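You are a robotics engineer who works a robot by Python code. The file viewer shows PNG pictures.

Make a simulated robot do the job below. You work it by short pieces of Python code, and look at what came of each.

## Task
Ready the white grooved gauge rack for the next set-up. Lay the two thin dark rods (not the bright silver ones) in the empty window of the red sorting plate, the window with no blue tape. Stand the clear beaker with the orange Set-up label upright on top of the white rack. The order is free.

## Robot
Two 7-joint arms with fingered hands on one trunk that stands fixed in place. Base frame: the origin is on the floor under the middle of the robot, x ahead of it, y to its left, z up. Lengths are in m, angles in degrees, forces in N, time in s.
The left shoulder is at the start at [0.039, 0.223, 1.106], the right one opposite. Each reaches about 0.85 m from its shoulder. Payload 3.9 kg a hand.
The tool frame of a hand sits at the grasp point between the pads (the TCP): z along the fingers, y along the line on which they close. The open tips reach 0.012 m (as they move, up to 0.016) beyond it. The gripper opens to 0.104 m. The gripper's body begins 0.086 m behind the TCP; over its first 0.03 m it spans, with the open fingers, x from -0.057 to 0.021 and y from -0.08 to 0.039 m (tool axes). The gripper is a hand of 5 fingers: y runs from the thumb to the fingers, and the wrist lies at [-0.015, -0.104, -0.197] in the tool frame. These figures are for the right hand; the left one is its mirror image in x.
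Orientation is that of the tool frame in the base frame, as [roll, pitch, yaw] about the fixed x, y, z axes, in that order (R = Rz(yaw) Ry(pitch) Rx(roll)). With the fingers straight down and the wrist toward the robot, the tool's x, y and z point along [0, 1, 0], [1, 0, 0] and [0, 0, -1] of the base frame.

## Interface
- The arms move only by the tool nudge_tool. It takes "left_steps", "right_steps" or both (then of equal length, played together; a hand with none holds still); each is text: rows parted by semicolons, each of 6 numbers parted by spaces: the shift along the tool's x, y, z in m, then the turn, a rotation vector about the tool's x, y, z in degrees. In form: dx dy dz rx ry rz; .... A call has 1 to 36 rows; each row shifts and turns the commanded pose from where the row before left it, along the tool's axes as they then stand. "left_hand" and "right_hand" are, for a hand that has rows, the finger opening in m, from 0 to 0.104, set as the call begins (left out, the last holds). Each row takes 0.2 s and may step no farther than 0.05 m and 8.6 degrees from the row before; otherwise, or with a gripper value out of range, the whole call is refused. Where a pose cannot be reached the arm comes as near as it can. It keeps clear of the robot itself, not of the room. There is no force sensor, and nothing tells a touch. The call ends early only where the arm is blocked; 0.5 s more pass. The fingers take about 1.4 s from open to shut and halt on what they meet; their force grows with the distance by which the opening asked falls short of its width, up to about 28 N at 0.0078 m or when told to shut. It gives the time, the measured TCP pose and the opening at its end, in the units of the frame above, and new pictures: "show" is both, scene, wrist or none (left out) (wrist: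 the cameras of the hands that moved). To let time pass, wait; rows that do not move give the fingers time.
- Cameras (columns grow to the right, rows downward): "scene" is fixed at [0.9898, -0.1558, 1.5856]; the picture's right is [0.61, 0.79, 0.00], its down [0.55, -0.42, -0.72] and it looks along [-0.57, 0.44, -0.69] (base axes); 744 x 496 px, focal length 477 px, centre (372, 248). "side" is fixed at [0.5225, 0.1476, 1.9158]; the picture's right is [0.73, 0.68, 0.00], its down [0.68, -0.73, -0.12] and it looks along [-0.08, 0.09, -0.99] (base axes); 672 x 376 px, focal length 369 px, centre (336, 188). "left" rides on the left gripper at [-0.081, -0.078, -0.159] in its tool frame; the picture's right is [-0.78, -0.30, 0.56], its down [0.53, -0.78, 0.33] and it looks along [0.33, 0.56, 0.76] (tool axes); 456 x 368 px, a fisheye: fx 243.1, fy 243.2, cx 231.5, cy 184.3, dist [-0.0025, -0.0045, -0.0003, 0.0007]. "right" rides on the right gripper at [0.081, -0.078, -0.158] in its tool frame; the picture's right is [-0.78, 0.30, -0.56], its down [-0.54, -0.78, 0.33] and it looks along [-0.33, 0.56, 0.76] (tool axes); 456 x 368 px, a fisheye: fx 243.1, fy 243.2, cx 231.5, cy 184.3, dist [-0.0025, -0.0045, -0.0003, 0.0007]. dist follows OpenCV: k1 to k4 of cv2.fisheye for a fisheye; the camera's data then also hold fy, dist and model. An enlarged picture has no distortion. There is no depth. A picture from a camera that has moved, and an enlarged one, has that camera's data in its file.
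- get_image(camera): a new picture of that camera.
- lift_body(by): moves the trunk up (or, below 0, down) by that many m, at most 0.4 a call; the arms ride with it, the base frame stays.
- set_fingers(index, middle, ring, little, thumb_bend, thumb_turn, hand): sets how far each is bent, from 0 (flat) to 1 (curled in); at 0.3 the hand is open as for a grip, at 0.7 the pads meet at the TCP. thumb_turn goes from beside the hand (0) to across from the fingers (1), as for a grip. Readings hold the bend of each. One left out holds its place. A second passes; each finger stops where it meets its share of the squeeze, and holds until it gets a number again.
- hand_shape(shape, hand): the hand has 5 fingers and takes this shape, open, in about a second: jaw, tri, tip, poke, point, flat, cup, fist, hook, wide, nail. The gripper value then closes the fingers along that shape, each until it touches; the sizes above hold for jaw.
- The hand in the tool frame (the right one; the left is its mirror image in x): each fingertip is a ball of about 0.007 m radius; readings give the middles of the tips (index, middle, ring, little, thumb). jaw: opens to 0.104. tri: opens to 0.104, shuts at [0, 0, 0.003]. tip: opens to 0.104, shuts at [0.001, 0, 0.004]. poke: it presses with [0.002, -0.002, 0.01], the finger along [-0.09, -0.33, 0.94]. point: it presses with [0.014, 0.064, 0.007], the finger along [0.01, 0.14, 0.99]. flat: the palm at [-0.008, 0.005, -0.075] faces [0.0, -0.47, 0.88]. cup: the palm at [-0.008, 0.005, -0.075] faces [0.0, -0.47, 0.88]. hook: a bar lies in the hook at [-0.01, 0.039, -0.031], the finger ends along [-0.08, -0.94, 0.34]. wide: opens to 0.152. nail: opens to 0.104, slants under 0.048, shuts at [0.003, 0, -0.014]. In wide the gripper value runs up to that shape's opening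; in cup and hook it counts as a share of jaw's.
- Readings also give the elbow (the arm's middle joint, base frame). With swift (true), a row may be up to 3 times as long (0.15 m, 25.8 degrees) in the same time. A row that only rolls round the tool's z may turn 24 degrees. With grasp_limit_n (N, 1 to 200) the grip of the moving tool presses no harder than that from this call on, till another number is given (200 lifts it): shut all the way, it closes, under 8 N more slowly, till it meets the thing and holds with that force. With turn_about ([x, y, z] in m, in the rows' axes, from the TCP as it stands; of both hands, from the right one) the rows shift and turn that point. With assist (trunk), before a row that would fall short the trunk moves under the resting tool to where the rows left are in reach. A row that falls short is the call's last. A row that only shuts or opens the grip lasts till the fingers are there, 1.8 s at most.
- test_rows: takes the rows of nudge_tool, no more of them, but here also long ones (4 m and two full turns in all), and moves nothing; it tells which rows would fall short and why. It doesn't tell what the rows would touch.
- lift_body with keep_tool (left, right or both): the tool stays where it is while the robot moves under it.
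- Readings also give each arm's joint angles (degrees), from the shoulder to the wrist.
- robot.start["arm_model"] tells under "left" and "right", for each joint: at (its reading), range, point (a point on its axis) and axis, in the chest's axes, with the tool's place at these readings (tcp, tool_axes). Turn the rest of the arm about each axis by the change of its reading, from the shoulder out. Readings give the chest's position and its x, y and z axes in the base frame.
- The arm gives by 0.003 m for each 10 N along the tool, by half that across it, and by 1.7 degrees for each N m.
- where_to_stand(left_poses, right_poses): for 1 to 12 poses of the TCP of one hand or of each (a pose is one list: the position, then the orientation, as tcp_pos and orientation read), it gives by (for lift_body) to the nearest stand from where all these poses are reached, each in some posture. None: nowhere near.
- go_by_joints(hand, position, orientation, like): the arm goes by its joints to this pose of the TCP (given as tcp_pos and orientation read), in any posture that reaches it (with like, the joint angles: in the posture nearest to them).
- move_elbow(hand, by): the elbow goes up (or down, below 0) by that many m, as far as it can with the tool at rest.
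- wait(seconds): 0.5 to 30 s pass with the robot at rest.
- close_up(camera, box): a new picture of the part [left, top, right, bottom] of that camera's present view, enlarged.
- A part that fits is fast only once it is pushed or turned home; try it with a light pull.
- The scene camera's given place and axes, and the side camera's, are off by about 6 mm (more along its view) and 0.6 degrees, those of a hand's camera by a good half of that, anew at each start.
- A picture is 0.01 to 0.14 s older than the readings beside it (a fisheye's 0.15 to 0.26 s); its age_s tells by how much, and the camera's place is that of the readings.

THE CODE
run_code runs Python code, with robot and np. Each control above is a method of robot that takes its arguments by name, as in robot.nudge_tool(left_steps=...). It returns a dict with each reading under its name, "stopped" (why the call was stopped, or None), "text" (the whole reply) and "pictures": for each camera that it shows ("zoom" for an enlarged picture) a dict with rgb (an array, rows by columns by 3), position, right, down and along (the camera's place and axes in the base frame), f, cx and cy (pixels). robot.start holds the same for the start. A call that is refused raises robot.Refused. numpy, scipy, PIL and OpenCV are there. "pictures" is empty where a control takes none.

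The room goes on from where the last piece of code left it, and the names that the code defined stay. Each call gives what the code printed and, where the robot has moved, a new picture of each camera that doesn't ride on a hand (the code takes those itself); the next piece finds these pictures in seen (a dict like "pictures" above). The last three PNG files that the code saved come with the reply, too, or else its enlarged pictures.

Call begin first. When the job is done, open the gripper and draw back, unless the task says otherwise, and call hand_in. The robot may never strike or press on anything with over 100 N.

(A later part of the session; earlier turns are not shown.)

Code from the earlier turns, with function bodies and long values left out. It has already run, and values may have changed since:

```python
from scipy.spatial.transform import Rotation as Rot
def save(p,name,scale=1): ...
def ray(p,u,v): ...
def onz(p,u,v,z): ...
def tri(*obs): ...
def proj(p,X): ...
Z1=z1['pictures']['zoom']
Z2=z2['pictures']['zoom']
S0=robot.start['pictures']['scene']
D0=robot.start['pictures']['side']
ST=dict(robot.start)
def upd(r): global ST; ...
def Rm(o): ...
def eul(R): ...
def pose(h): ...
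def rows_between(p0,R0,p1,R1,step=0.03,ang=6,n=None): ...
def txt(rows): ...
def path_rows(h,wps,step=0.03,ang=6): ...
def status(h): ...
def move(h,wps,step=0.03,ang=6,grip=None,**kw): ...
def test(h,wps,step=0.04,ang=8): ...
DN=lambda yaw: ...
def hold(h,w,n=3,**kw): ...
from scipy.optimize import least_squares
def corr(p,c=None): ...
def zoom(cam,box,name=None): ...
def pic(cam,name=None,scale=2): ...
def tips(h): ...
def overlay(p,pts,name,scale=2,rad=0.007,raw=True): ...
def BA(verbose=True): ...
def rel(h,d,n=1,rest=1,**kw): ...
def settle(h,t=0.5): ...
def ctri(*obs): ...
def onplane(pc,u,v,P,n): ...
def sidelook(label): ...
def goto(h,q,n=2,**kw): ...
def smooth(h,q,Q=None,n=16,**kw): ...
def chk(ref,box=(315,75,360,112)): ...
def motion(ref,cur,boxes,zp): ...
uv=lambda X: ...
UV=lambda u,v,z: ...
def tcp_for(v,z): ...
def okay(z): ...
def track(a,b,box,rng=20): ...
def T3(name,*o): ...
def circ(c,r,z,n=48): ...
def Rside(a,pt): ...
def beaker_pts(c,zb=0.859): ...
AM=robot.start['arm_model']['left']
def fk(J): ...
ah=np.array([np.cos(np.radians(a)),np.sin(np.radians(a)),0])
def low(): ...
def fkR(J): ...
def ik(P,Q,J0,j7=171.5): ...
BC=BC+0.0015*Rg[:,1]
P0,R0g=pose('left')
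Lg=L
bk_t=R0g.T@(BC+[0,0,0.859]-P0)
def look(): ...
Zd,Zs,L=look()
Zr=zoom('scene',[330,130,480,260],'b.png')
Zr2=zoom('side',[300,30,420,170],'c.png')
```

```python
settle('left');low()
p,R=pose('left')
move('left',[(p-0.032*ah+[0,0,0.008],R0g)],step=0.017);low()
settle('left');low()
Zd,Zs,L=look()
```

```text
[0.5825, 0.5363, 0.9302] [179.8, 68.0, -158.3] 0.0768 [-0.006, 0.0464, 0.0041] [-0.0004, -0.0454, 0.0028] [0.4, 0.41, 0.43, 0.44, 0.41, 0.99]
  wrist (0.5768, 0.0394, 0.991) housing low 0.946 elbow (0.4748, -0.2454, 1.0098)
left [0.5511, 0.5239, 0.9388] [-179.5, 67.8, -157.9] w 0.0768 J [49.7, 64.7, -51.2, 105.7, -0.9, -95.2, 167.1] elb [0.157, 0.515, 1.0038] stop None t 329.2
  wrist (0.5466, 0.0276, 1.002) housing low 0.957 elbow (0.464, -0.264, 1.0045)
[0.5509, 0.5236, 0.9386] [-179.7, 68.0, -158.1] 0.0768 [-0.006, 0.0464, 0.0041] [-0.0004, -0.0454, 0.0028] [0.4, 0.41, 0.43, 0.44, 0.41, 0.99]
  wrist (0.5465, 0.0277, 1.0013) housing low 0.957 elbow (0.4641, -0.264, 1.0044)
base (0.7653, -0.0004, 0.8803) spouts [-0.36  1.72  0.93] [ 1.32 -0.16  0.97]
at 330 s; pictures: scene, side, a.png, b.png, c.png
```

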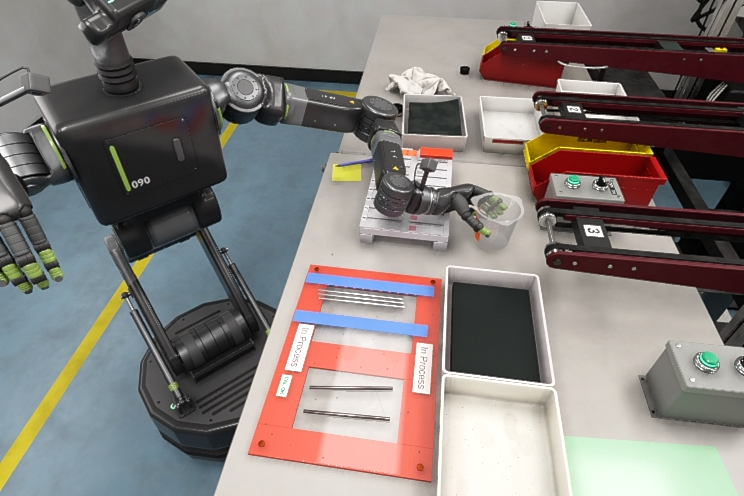

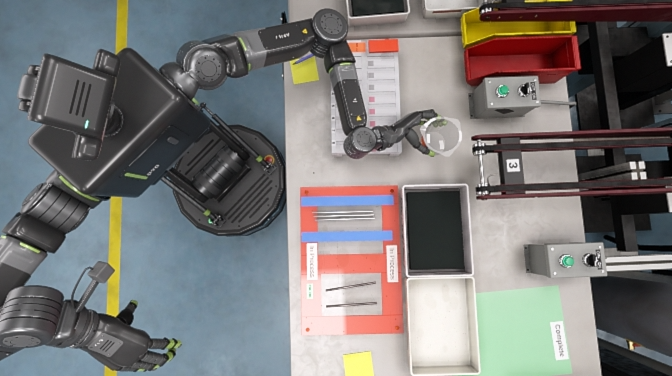

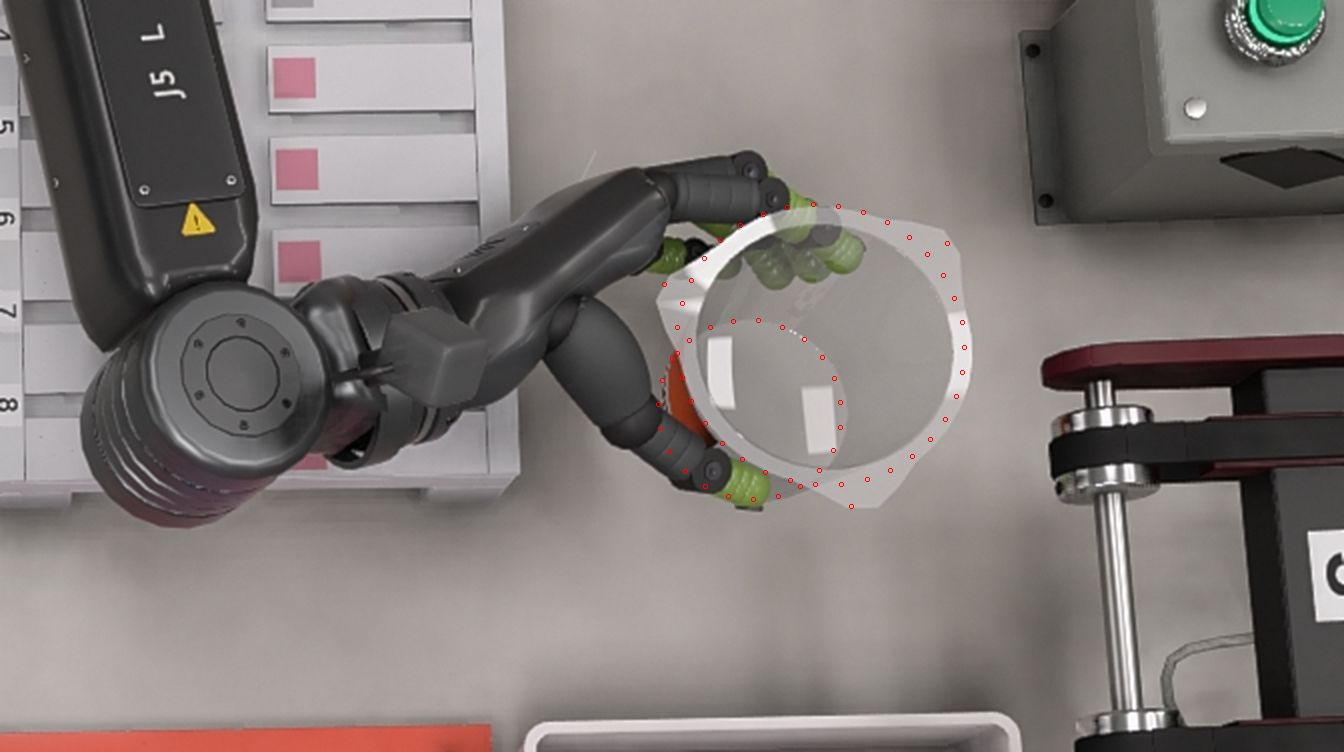

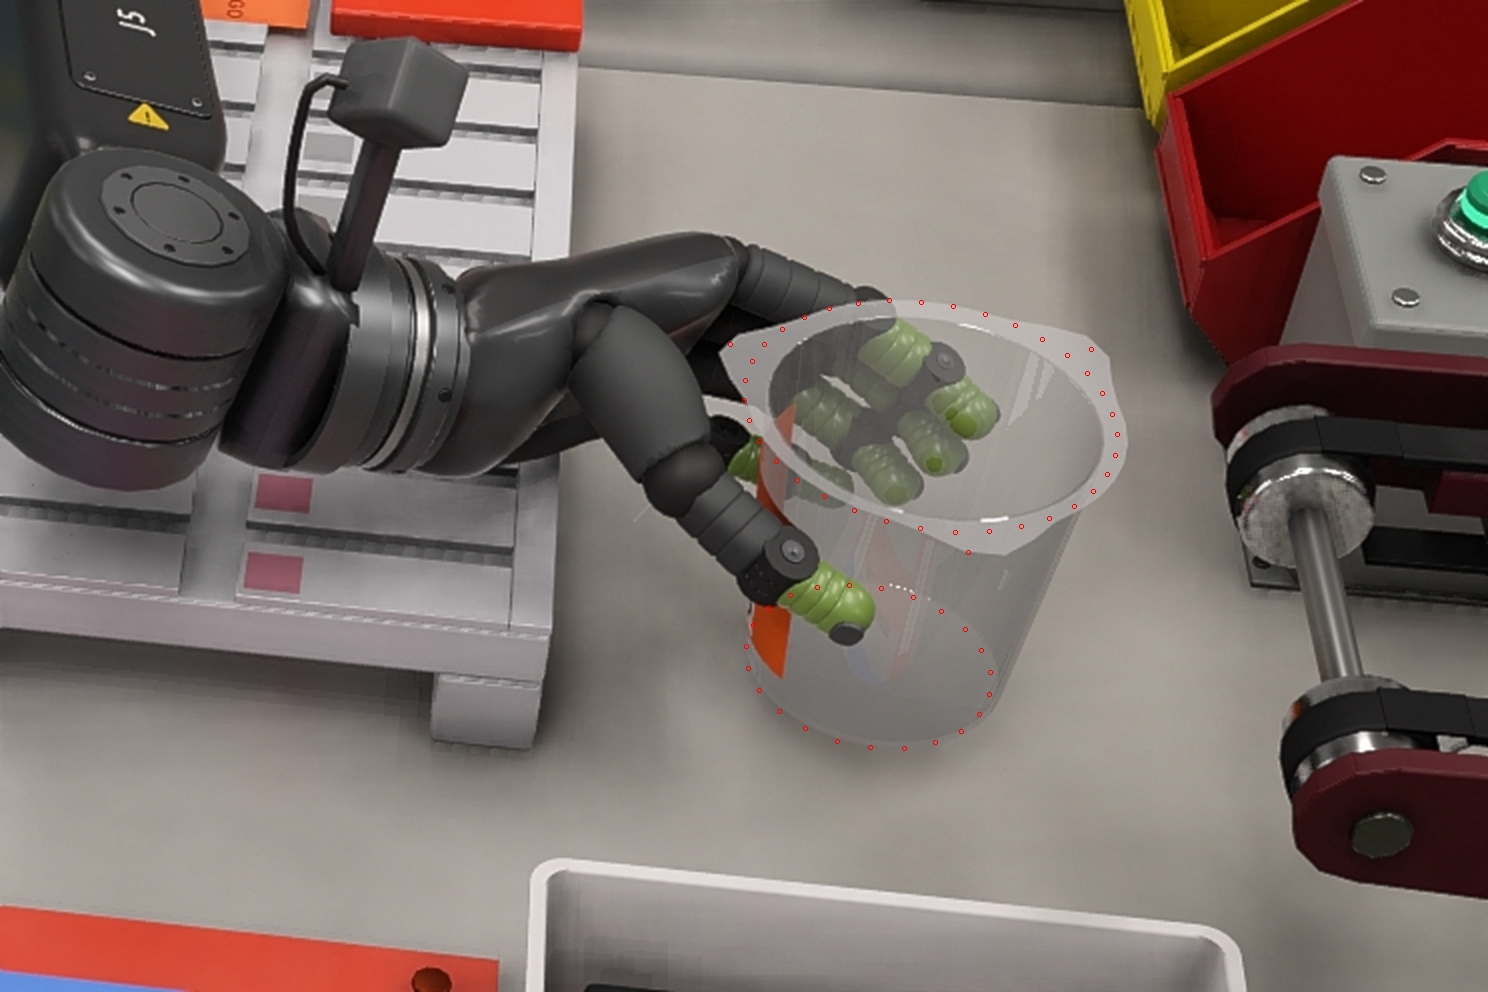

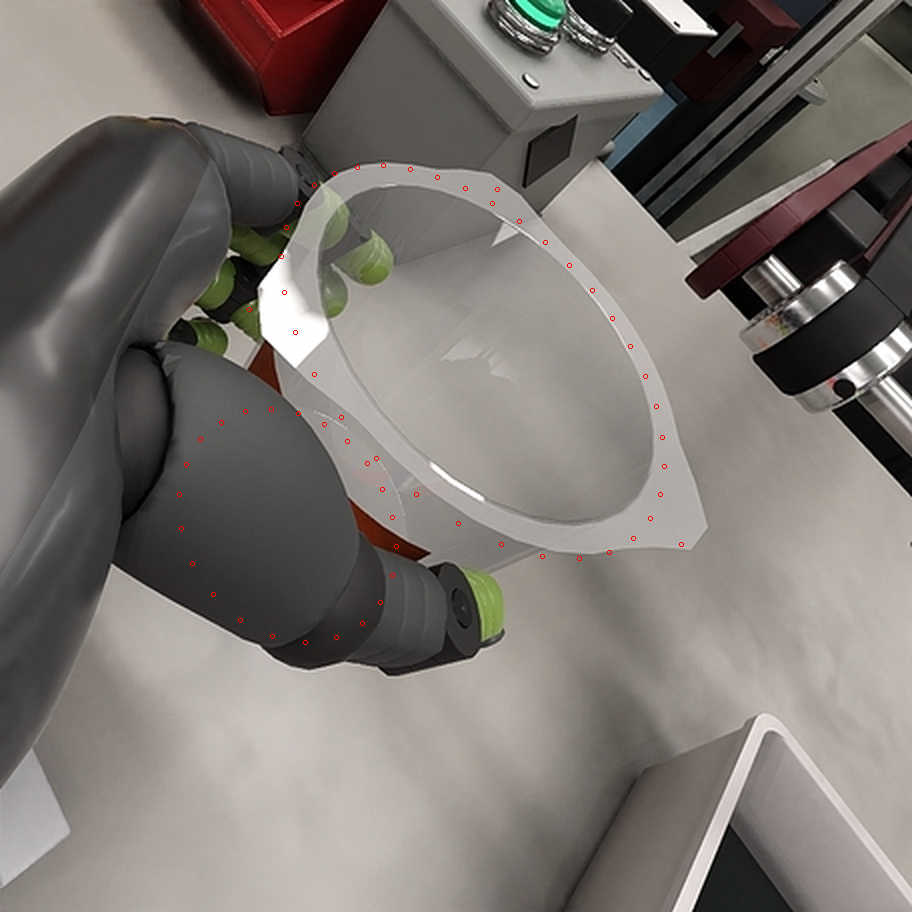

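```python
p,R=pose('left')
smooth('left',p+[0,0,0.075],R0g,n=6);settle('left');low()
Rz=lambda a:Rot.from_euler('z',a,degrees=True).as_matrix()
RNG=np.array(AM['range'])
def ik_el(P,Q,J0,ez):
    def f(J):
        pts,axs,t=fk(J);return np.r_[(t-P)*1000,np.degrees(Rot.from_matrix(Q.T@fkR(J)).as_rotvec())*5,(pts[3][2]-ez)*300]
    s=least_squares(f,np.array(J0,float));pts,axs,t=fk(s.x)
    marg=np.minimum(s.x-RNG[:,0],RNG[:,1]-s.x)
    return s.x,'J %s cost %.1f margin %.0f(j%d) elbow %s'%(s.x.round(0),s.cost,marg.min(),marg.argmin()+1,uv(pts[3]))
def place_pose(u_,v_,da,zb):
    Q=Rz(da)@R0g;return UV(u_,v_,zb)-Q@bk_t,Q
Jn=np.array(ST['left_joint angles'])
for da in(-20,-35,-50):
    P,Q=place_pose(0.615,-0.045,da,0.908);hd=Q[:,2].copy();hd[2]=0;hd/=np.linalg.norm(hd)
    for ez in(1.02,1.08):
        J1,t=ik_el(P,Q,Jn,ez);print(da,ez,'place',t)
        J2,t=ik_el(P-0.08*hd+[0,0,0.025],Q,J1,ez+0.02);print('        back',t)
```

```text
left [0.552, 0.5245, 1.0147] [-179.8, 67.7, -158.6] w 0.0739 J [54.1, 65.3, -43.8, 108.8, 3.1, -98.9, 156.6] elb [0.1595, 0.5168, 1.0186] stop None t 331.6
[0.552, 0.5246, 1.0145] [-179.8, 67.7, -158.6] 0.0739 [-0.0041, 0.0458, 0.0036] [-0.0004, -0.0454, 0.0028] [0.4, 0.41, 0.44, 0.44, 0.42, 0.99]
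  wrist (0.547, 0.0242, 1.0747) housing low 1.029 elbow (0.4699, -0.2633, 1.0175)
-20 1.02 place J [-35.  71.  27. 144.  -3. -84. 162.] cost 0.0 margin 0(j4) elbow (0.3596, -0.3962, 1.02)
        back J [-64.  57.  57. 156.  -0. -79. 159.] cost 0.0 margin -12(j4) elbow (0.2694, -0.4435, 1.04)
-20 1.08 place J [ 116.  100. -130.  144.   -1.  -85.  174.] cost 0.0 margin -2(j7) elbow (0.3807, -0.3937, 1.08)
        back J [  95.  117. -110.  157.   -2.  -79.  171.] cost 0.0 margin -13(j4) elbow (0.2897, -0.4441, 1.1)
-35 1.02 place J [-53.  62.  48. 140.   4. -56. 150.] cost 0.0 margin 4(j4) elbow (0.3007, -0.4277, 1.02)
        back J [-69.  44.  68. 147.  15. -43. 141.] cost 0.0 margin -3(j1) elbow (0.1914, -0.4557, 1.04)
-35 1.08 place J [ 105.  112. -117.  140.   -1.  -55.  165.] cost 0.0 margin 4(j4) elbow (0.3203, -0.4305, 1.08)
        back J [  96.  132. -106.  147.    4.  -41.  159.] cost 0.0 margin -3(j4) elbow (0.2056, -0.4617, 1.1)
-50 1.02 place J [ 123.  123. -124.  132.   24.  -31.  128.] cost 0.0 margin 12(j4) elbow (0.2721, -0.4379, 1.02)
        back J [ 111.  137. -107.  133.   56.  -22.   99.] cost 0.0 margin 10(j2) elbow (0.1891, -0.4559, 1.04)
-50 1.08 place J [ 103.  118. -113.  132.    7.  -28.  152.] cost 0.0 margin 12(j4) elbow (0.288, -0.4437, 1.08)
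        back J [  96.  134. -102.  133.   34.  -14.  126.] cost 0.0 margin 11(j4) elbow (0.1986, -0.4621, 1.1)
at 332 s; pictures: scene, side
```

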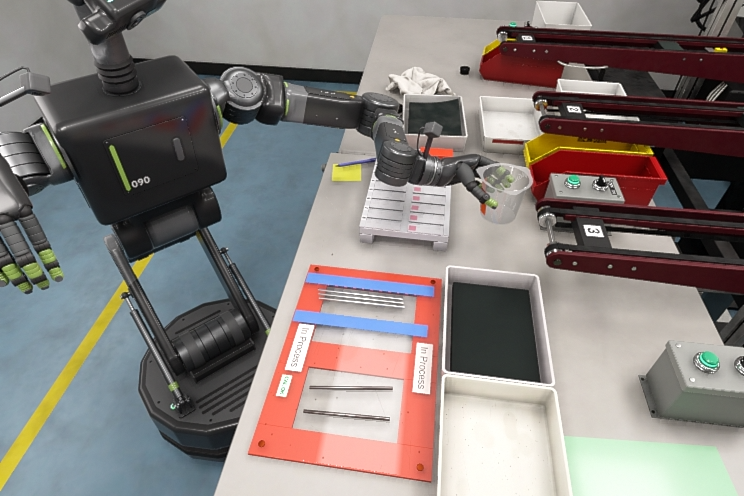

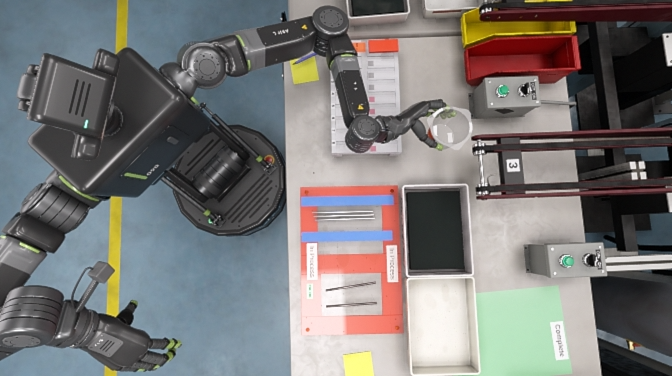

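```python
c_save=list(ST['chest position'])
for up in(0.10,0.15):
    ST['chest position']=[c_save[0],c_save[1],c_save[2]+up]
    p,R=pose('left');print('UP',up,'now',ik_el(p,R,Jn,1.03)[1])
    for da in(-12,-22,-32):
        P,Q=place_pose(0.615,-0.05,da,0.908);hd=Q[:,2].copy();hd[2]=0;hd/=np.linalg.norm(hd)
        for ez in(1.02,1.06):
            J1,t=ik_el(P,Q,Jn,ez);print(da,ez,'place',t)
            J2,t=ik_el(P-0.075*hd+[0,0,0.015],Q,J1,ez+0.01);print('        back',t)
ST['chest position']=c_save
```

```text
UP 0.1 now J [ 30.  53. -26. 104. -13. -91. 155.] cost 0.0 margin 17(j7) elbow (0.4318, -0.2529, 1.03)
-12 1.02 place J [-17.  54.  -3. 134. -25. -86. 161.] cost 0.0 margin 10(j4) elbow (0.323, -0.3648, 1.02)
        back J [-37.  47.  10. 146. -31. -84. 159.] cost 0.0 margin -2(j4) elbow (0.2488, -0.4032, 1.03)
-12 1.06 place J [-15.  64. -10. 134. -22. -90. 170.] cost 0.0 margin 2(j7) elbow (0.3578, -0.3696, 1.06)
        back J [-39.  58.   7. 146. -30. -90. 169.] cost 0.0 margin -2(j4) elbow (0.2931, -0.4114, 1.07)
-22 1.02 place J [-28.  49.  11. 134. -22. -67. 154.] cost 0.0 margin 10(j4) elbow (0.2809, -0.3859, 1.02)
        back J [-46.  36.  26. 144. -23. -58. 148.] cost 0.0 margin 0(j4) elbow (0.1793, -0.4115, 1.03)
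-22 1.06 place J [-31.  59.   8. 134. -22. -71. 164.] cost 0.0 margin 8(j7) elbow (0.3145, -0.3965, 1.06)
        back J [-52.  45.  26. 144. -26. -62. 160.] cost 0.0 margin 0(j4) elbow (0.2154, -0.4312, 1.07)
-32 1.02 place J [-34.  45.  22. 132. -15. -49. 144.] cost 0.0 margin 12(j4) elbow (0.248, -0.3966, 1.02)
        back J [-48.  31.  38. 139.  -5. -38. 133.] cost 0.0 margin 5(j4) elbow (0.1484, -0.4095, 1.03)
-32 1.06 place J [-39.  54.  21. 132. -19. -52. 157.] cost 0.0 margin 12(j4) elbow (0.2778, -0.4121, 1.06)
        back J [-55.  38.  37. 139. -15. -40. 149.] cost 0.0 margin 5(j4) elbow (0.1741, -0.433, 1.07)
UP 0.15 now J [ 22.  44. -17. 100. -24. -84. 152.] cost 0.0 margin 20(j7) elbow (0.397, -0.2355, 1.03)
-12 1.02 place J [-18.  41.  -2. 127. -35. -75. 157.] cost 0.0 margin 15(j7) elbow (0.2682, -0.3455, 1.02)
        back J [-35.  31.   8. 138. -40. -70. 153.] cost 0.0 margin 6(j4) elbow (0.1784, -0.3726, 1.03)
-12 1.06 place J [-16.  52. -10. 127. -31. -82. 167.] cost 0.0 margin 5(j7) elbow (0.3155, -0.3611, 1.06)
        back J [-36.  45.   2. 138. -39. -79. 165.] cost 0.0 margin 6(j4) elbow (0.2384, -0.3988, 1.07)
-22 1.02 place J [-25.  36.  10. 127. -30. -57. 148.] cost 0.0 margin 17(j4) elbow (0.23, -0.3574, 1.02)
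        back J [-39.  22.  23. 136. -27. -46. 140.] cost 0.0 margin 8(j4) elbow (0.1263, -0.3661, 1.03)
-22 1.06 place J [-27.  48.   4. 127. -31. -63. 161.] cost 0.0 margin 11(j7) elbow (0.2741, -0.3809, 1.06)
        back J [-44.  34.  19. 136. -34. -53. 155.] cost 0.0 margin 8(j4) elbow (0.1715, -0.4047, 1.07)
-32 1.02 place J [-29.  32.  19. 125. -18. -40. 136.] cost 0.0 margin 19(j4) elbow (0.2046, -0.3615, 1.02)
        back J [-40.  19.  34. 132.  -3. -30. 117.] cost 0.0 margin 12(j4) elbow (0.1131, -0.3626, 1.03)
-32 1.06 place J [-33.  43.  14. 125. -26. -44. 153.] cost 0.0 margin 19(j4) elbow (0.2423, -0.3906, 1.06)
        back J [-46.  29.  30. 132. -19. -32. 141.] cost 0.0 margin 12(j4) elbow (0.1433, -0.4022, 1.07)
at 332 s; pictures: none, as the robot has not moved
```

```python
r=upd(robot.lift_body(by=0.15));status('left');low();print(ST['chest position'],ST['chest axes'],ST['trunk travel left (down, up)'],ST['right_tcp_pos'])
PP,QP=place_pose(0.612,-0.06,-20,0.908);hd=QP[:,2].copy();hd[2]=0;hd/=np.linalg.norm(hd);print(PP,uv(PP))
test('left',[(PP+[0,0,0.12],QP),(PP,QP),(PP-0.075*hd+[0,0,0.015],QP),(PP-0.085*hd+[0,0,0.14],QP)],step=0.025,ang=5)
L=zoom('left',[150,110,350,340]);save(L,'a.png',2);print(track(Lg,L,(330,245,362,280)),track(Lg,L,(122,130,160,185)))
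```

```text
left [0.5538, 0.5256, 1.1631] [-180.0, 67.5, -158.3] w 0.0755 J [33.2, 29.9, -1.3, 101.8, -28.1, -88.2, 120.1] elb [0.1838, 0.3859, 1.0338] stop None t 334.5
  wrist (0.5472, 0.0262, 1.2261) housing low 1.176 elbow (0.3962, -0.1539, 1.0347)
[-0.0294, -0.0002, 1.2608] [[1.0, 0.0, -0.0027], [0.0, 1.0, 0.0], [0.0027, 0.0, 1.0]] [-0.375, 0.016] [0.3847, -0.2252, 1.3086]
[0.39826073 0.46349048 0.9663    ] (0.6078, -0.0635, 0.9663)
23 left hand would fall short: row 21, 22, 23 (row 21: joint 4 at its end (1 is at the shoulder); short by 0.02 m and 0.0 degrees; the last pose is in reach with the trunk moved by -0.3 m; with assist the robot looks for a place from which the rows are in reach)
left fingertips at the last pose, as now bent (base frame): [[0.317, 0.508, 1.109], [0.311, 0.506, 1.095], [0.301, 0.503, 1.081], [0.284, 0.503, 1.072], [0.316, 0.417, 1.105]]
[0.81 0.98 0.97] [ 1.5  -0.95  0.8 ]
at 335 s; pictures: scene, side, a.png
```

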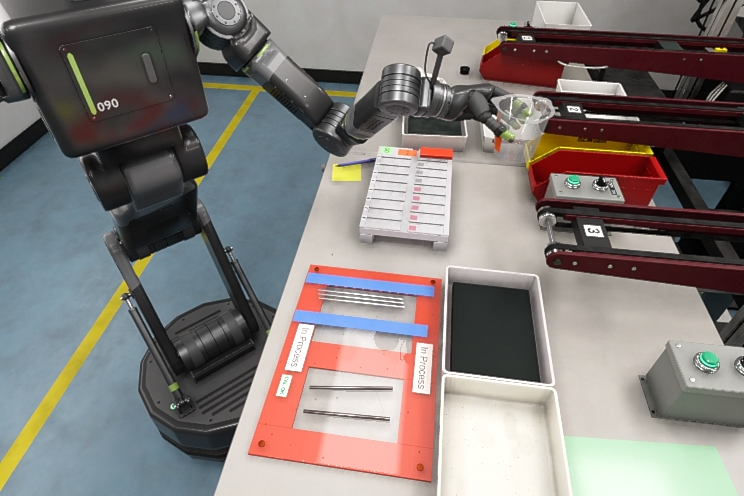

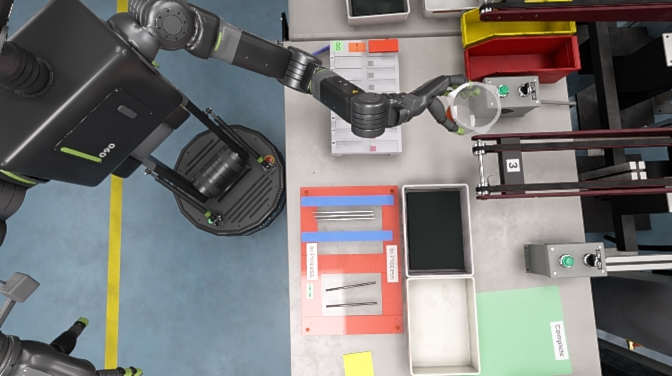

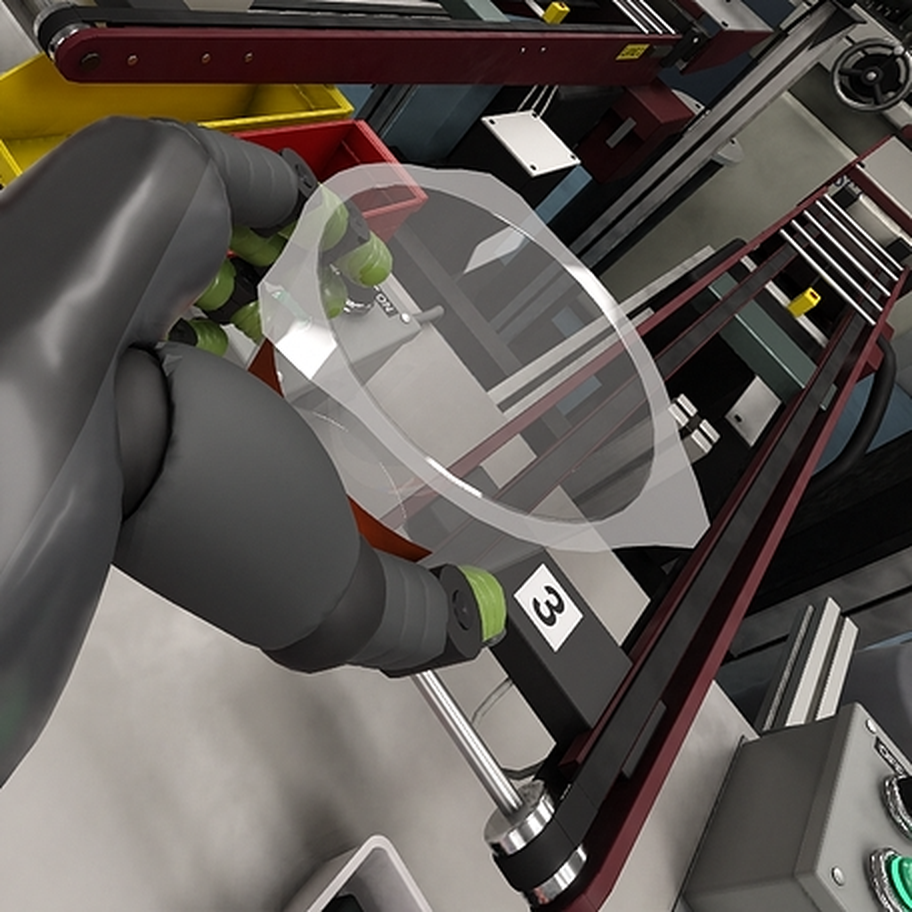

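```python
smooth('left',PP+[0,0,0.11],QP,n=16);low()
smooth('left',PP+[0,0,0.025],QP,n=9);settle('left');low()
def beaker_pts(c,zb=0.859):
    P=circ(c,0.05,zb+0.094,36)+circ(c,0.035,zb,24)
    return P
Zd,Zs,L=look()
```

```text
left [0.3963, 0.4629, 1.0766] [180.0, 67.9, -178.5] w 0.075 J [-15.7, 29.4, 19.9, 136.9, -12.3, -70.5, 120.1] elb [-0.0476, 0.3885, 0.9838] stop None t 339.1
  wrist (0.3955, -0.1112, 1.1391) housing low 1.089 elbow (0.2319, -0.3156, 0.9865)
left [0.3993, 0.4643, 0.9904] [179.8, 67.9, -178.7] w 0.0739 J [-20.7, 21.8, 16.2, 126.5, -23.7, -54.5, 126.5] elb [-0.0795, 0.3508, 0.9731] stop None t 341.3
[0.3993, 0.4642, 0.9905] [179.6, 67.8, -178.8] 0.0739 [-0.0041, 0.0458, 0.0036] [0.0001, -0.0454, 0.0036] [0.4, 0.41, 0.44, 0.44, 0.43, 0.99]
  wrist (0.3981, -0.1106, 1.0534) housing low 1.003 elbow (0.1821, -0.3076, 0.9733)
base (0.6133, -0.0599, 0.9322) spouts [0.14 1.48 0.93] [ 0.42 -1.6   0.83]
at 342 s; pictures: scene, side, a.png, b.png, c.png
```

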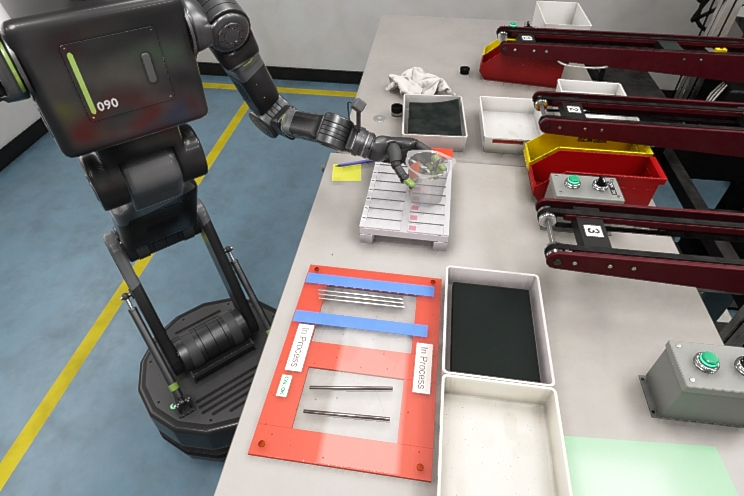

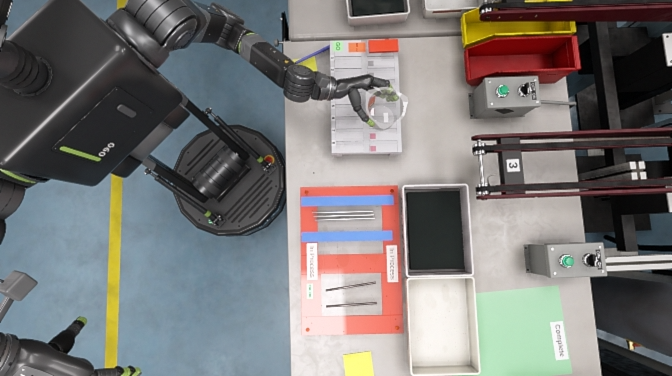

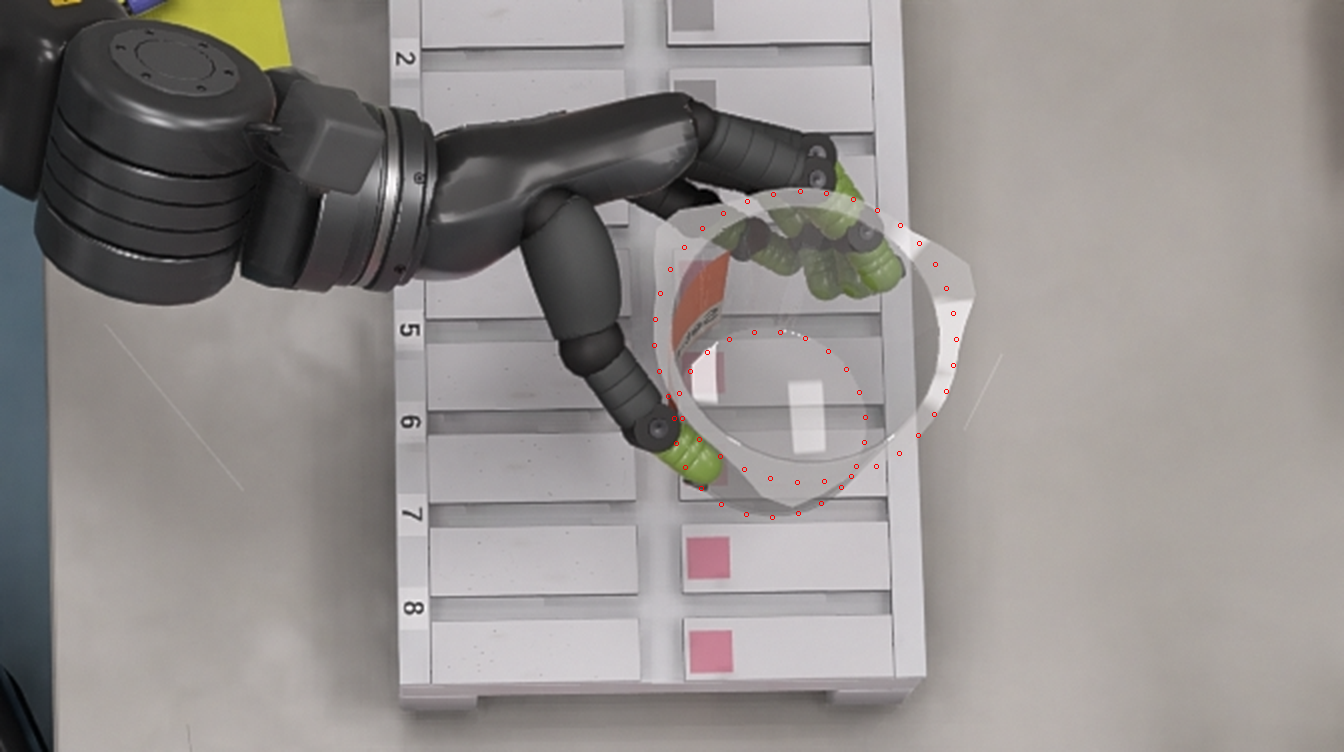

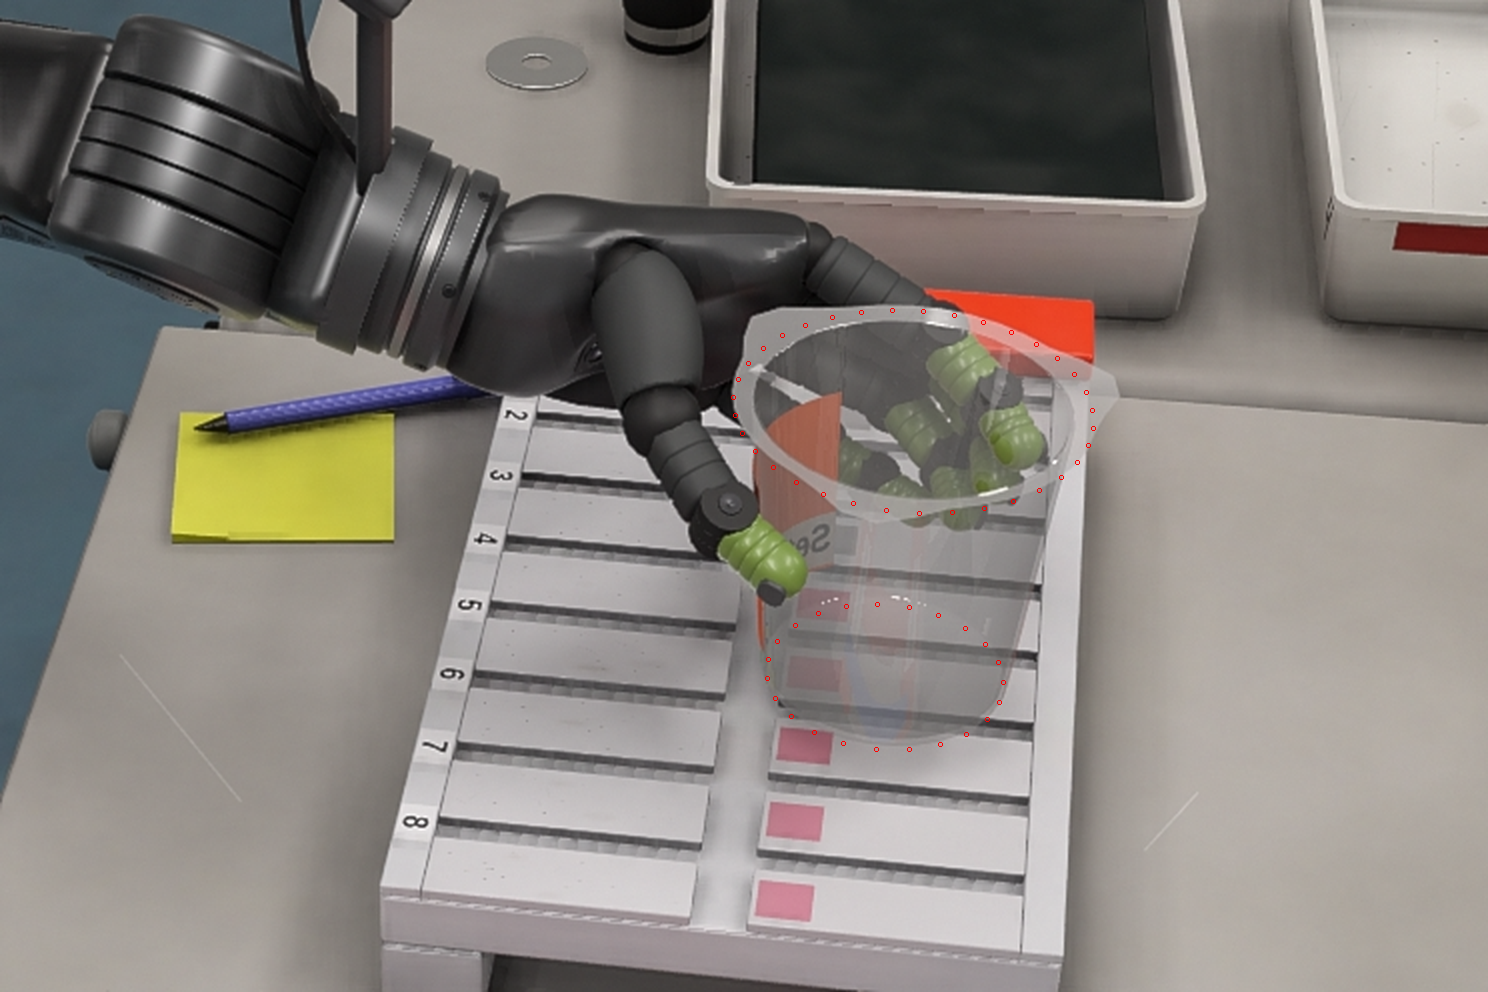

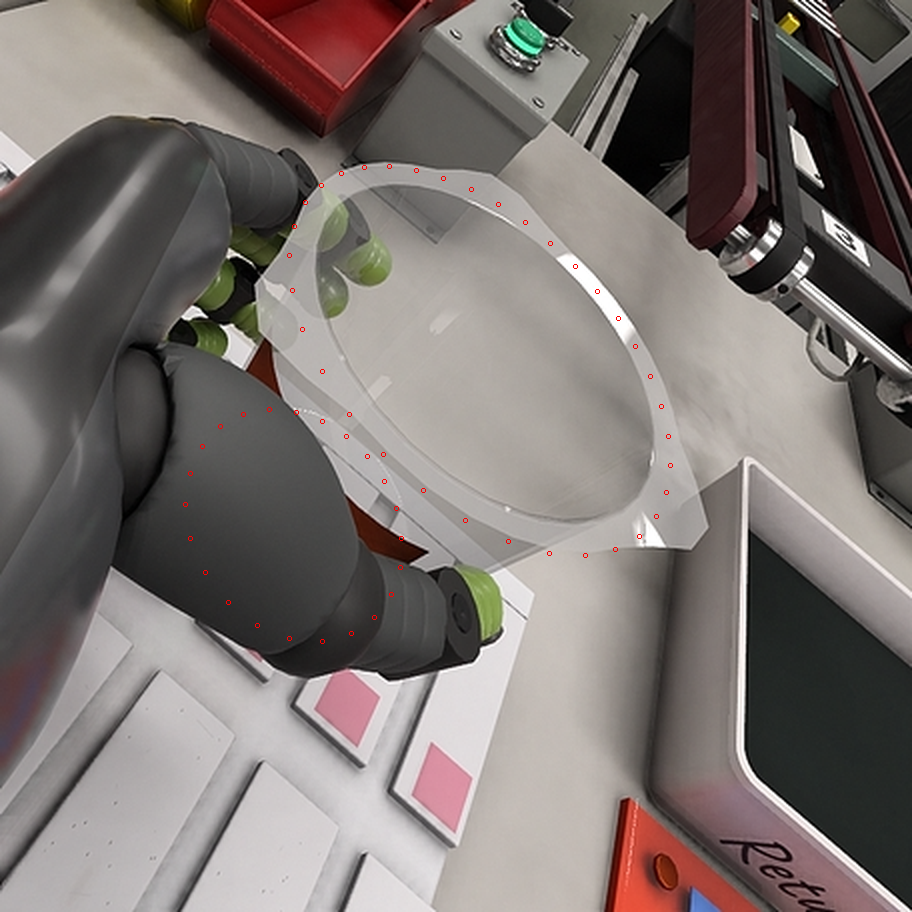

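```python
p,R=pose('left')
smooth('left',[p[0],p[1],0.972],QP,n=5);settle('left');low()
Lr=zoom('left',[150,110,350,340]);BX4=[(150,330,200,380),(200,368,245,412),(95,340,125,385),(105,390,160,425)]
save(Lr,'a.png',2)
Sr=zoom('scene',[380,130,470,220])
for i in range(4):
    rel('left',[0,0,-0.0017],1,1);settle('left');L=zoom('left',[150,110,350,340])
    print('    in hand',track(Lr,L,(330,245,362,280)),track(Lr,L,(180,258,220,285)),'pink',track(Lr,L,(185,365,240,420)))
Zd,Zs,L=look()
```

```text
left [0.3984, 0.463, 0.974] [179.9, 68.0, -178.6] w 0.0739 J [-21.2, 20.4, 15.4, 123.8, -26.4, -51.3, 128.5] elb [-0.0825, 0.3416, 0.9684] stop None t 343.2
[0.3983, 0.463, 0.9738] [179.8, 67.7, -178.6] 0.0739 [-0.0041, 0.0458, 0.0036] [0.0001, -0.0454, 0.0036] [0.4, 0.41, 0.44, 0.44, 0.43, 0.99]
  wrist (0.3981, -0.1102, 1.035) housing low 0.985 elbow (0.1742, -0.3045, 0.9717)
[0.3983, 0.4635, 0.9714] [179.8, 67.7, -178.6] 0.0739 [-0.0041, 0.0458, 0.0036] [0.0001, -0.0454, 0.0036] [0.4, 0.41, 0.44, 0.44, 0.43, 0.99] None
[0.3982, 0.4634, 0.9713] [179.8, 67.7, -178.6] 0.0739 [-0.0041, 0.0458, 0.0036] [0.0001, -0.0454, 0.0036] [0.4, 0.41, 0.44, 0.44, 0.43, 0.99]
    in hand [0.04 0.03 0.99] [ 0.08 -0.    0.99] pink [ 2.08 -0.89  0.99]
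[0.3983, 0.4637, 0.9694] [179.8, 67.7, -178.6] 0.0727 [-0.0055, 0.0459, 0.0042] [0.0001, -0.0454, 0.0036] [0.4, 0.41, 0.44, 0.44, 0.43, 0.99] None
[0.3983, 0.4635, 0.9695] [179.8, 67.7, -178.6] 0.0727 [-0.0055, 0.0459, 0.0042] [0.0001, -0.0454, 0.0036] [0.4, 0.41, 0.44, 0.44, 0.43, 0.99]
    in hand [ 0.32 -0.35  0.95] [-0.65  0.59  0.94] pink [ 5.47 -2.42  0.97]
[0.3974, 0.4632, 0.9668] [179.8, 67.7, -178.6] 0.0727 [-0.0055, 0.0459, 0.0042] [0.0001, -0.0454, 0.0036] [0.4, 0.41, 0.44, 0.44, 0.43, 0.99] None
[0.3973, 0.4632, 0.9668] [179.8, 67.7, -178.6] 0.0727 [-0.0055, 0.0459, 0.0042] [0.0001, -0.0454, 0.0036] [0.4, 0.41, 0.44, 0.44, 0.43, 0.99]
    in hand [ 0.43 -0.33  0.94] [-0.65  0.57  0.93] pink [ 7.65 -3.07  0.98]
[0.3989, 0.4635, 0.9656] [179.8, 67.9, -178.9] 0.0725 [-0.0055, 0.0459, 0.0042] [0.0001, -0.0454, 0.0036] [0.4, 0.41, 0.44, 0.44, 0.43, 0.99] None
[0.3986, 0.4637, 0.9651] [179.8, 67.9, -178.9] 0.0729 [-0.0055, 0.0459, 0.0042] [-0.0012, -0.0451, 0.0034] [0.4, 0.41, 0.44, 0.44, 0.43, 0.99]
    in hand [ 2.16 -1.11  0.98] [ 1.89 -0.93  0.97] pink [ 8.29 -4.34  0.98]
base (0.6125, -0.0599, 0.9068) spouts [2.22 0.5  0.83] [ 1.95 -3.02  0.87]
at 348 s; pictures: scene, side, a.png, b.png, c.png
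```

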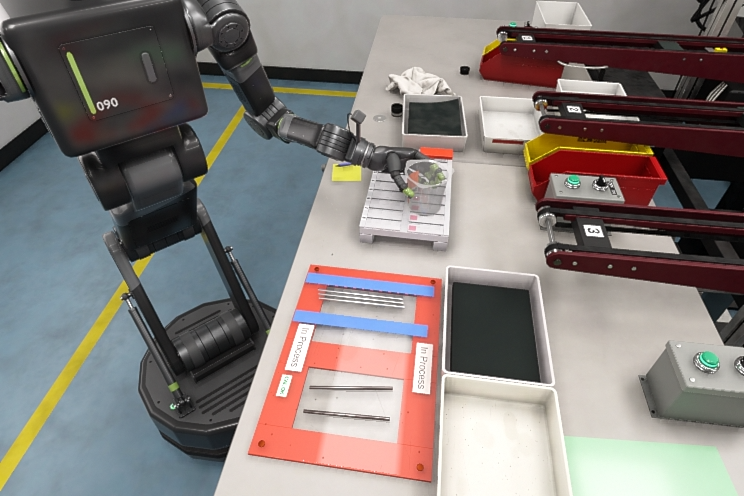

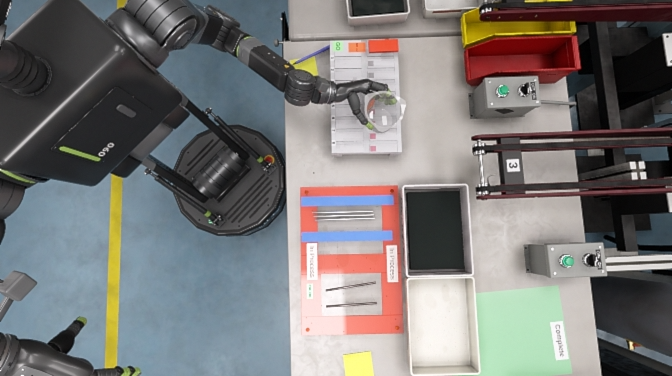

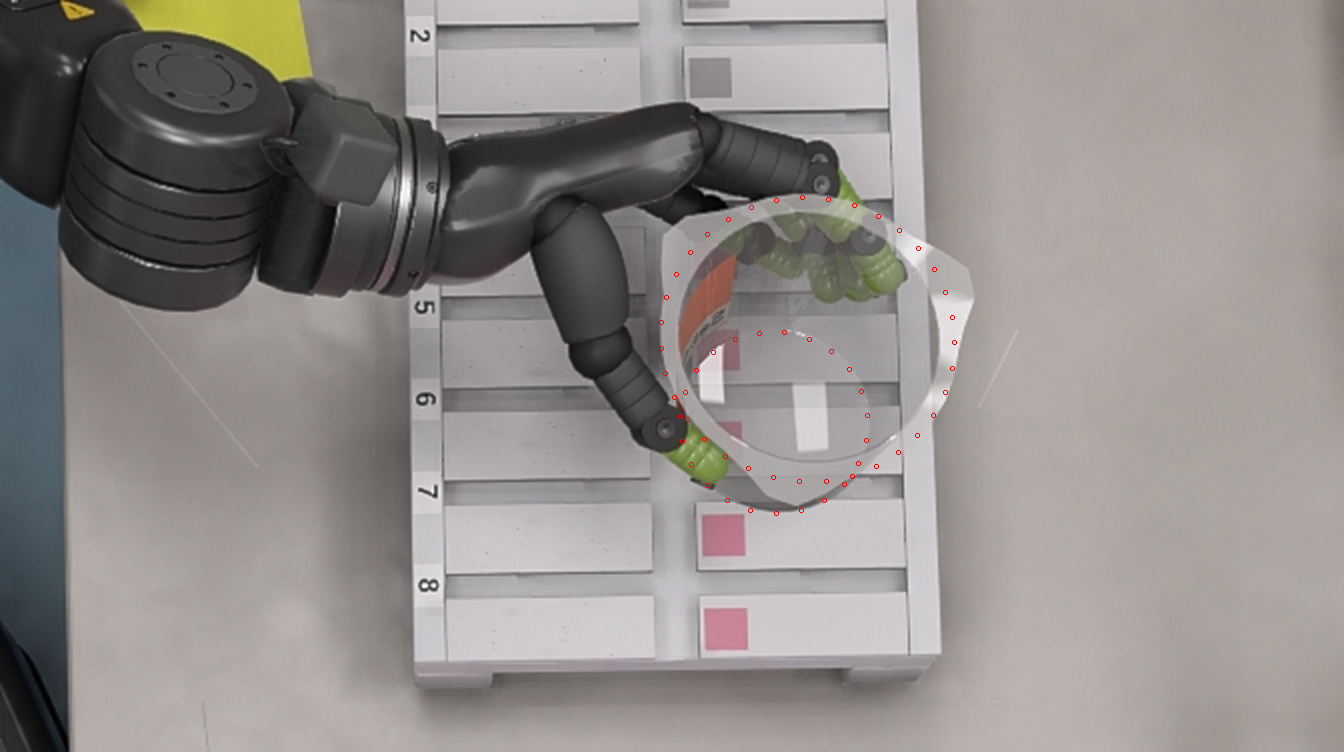

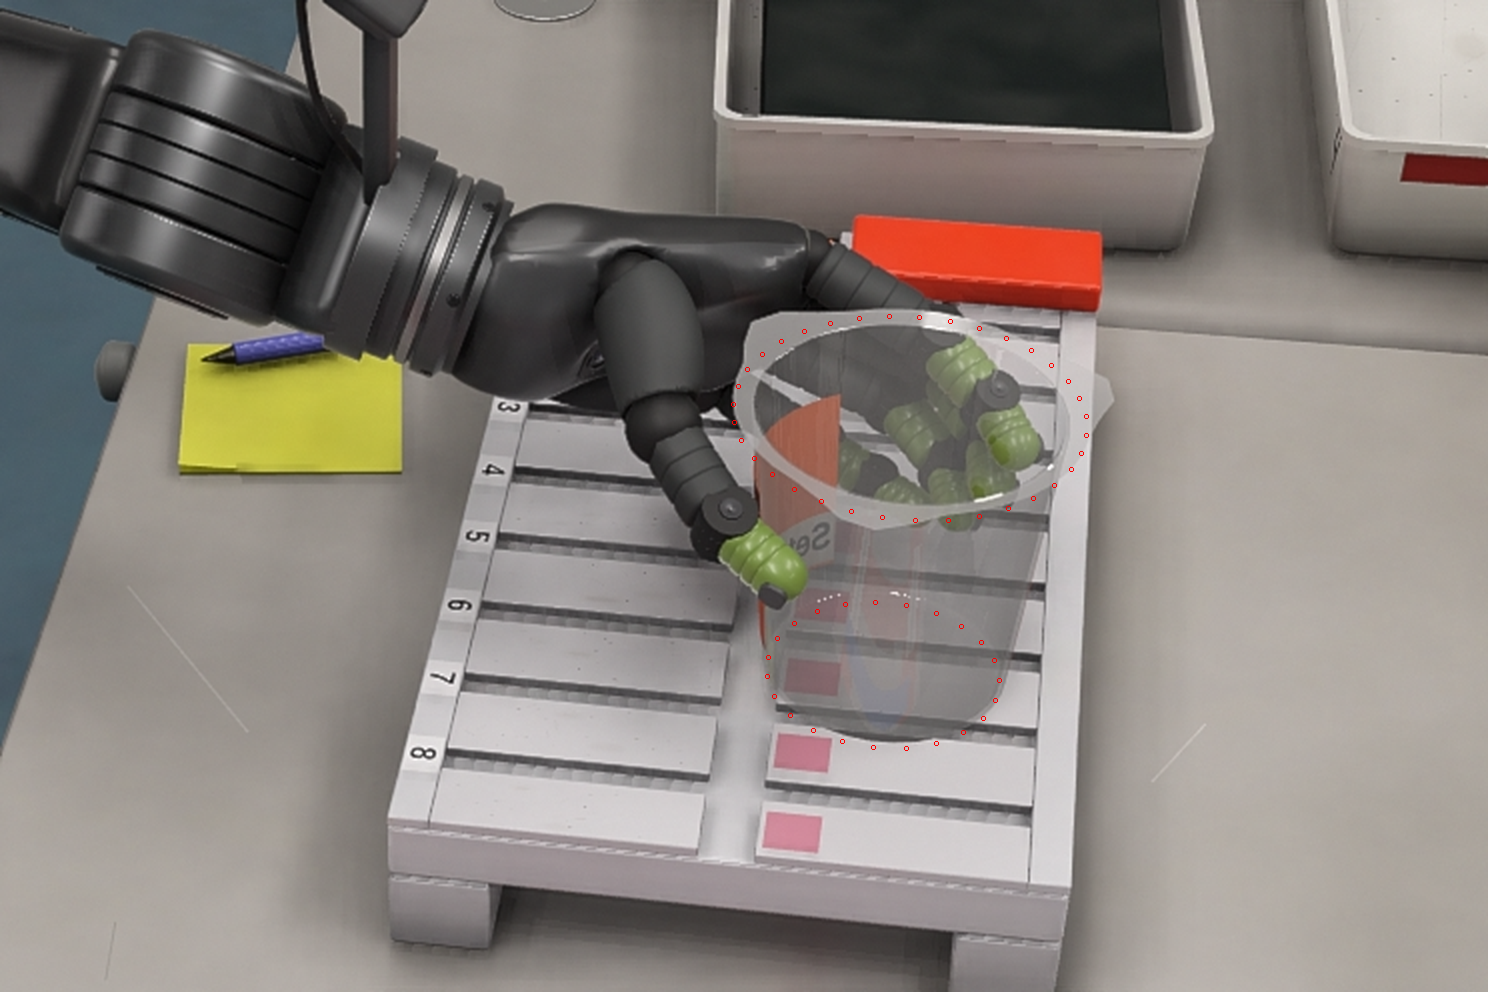

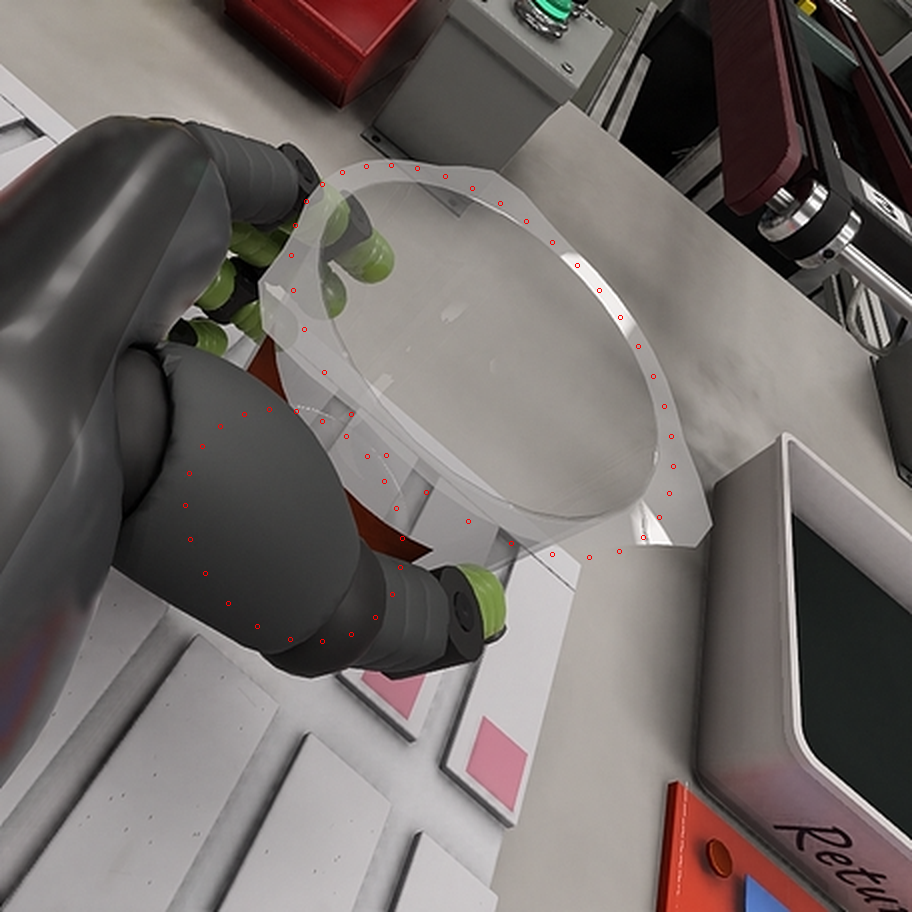

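```python
hold('left',0.104,3);settle('left',1.0);print(ST['left_fingertips'])
Sa=zoom('scene',[370,130,490,240]);Da=zoom('side',[330,70,430,160])
p,R=pose('left');Pb=p.copy()
test('left',[(Pb-0.04*hd+[0,0,0.006],QP),(Pb-0.085*hd+[0,0,0.025],QP)],step=0.01)
save(Sa,'a.png',1.5);save(Da,'b.png',1.5)
L=zoom('left',[150,110,350,340]);save(L,'c.png',2)
```

```text
left [0.3991, 0.464, 0.9653] [179.5, 67.8, -179.0] w 0.0979 J [-21.4, 19.5, 15.3, 122.7, -27.5, -49.8, 129.0] elb [-0.0841, 0.3378, 0.9711] stop None t 353.6
[[-0.0055, 0.059, 0.0022], [0.011, 0.0596, 0.0038], [0.0273, 0.0602, -0.0001], [0.0431, 0.0568, -0.0193], [-0.0004, -0.0588, 0.0011]] [0.3, 0.3, 0.3, 0.3, 0.35, 0.97]
[0.3991, 0.464, 0.9653] [179.5, 67.8, -179.0] 0.0979 [-0.0055, 0.059, 0.0022] [-0.0004, -0.0588, 0.0011] [0.3, 0.3, 0.3, 0.3, 0.35, 0.97]
[[-0.0055, 0.059, 0.0022], [0.011, 0.0596, 0.0038], [0.0273, 0.0602, -0.0001], [0.0431, 0.0568, -0.0193], [-0.0004, -0.0588, 0.0011]]
10 every row is in reach
left fingertips at the last pose, as now bent (base frame): [[0.317, 0.521, 0.994], [0.311, 0.521, 0.978], [0.302, 0.521, 0.965], [0.278, 0.518, 0.957], [0.316, 0.403, 0.99]]
at 356 s; pictures: scene, side, a.png, b.png, c.png
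```

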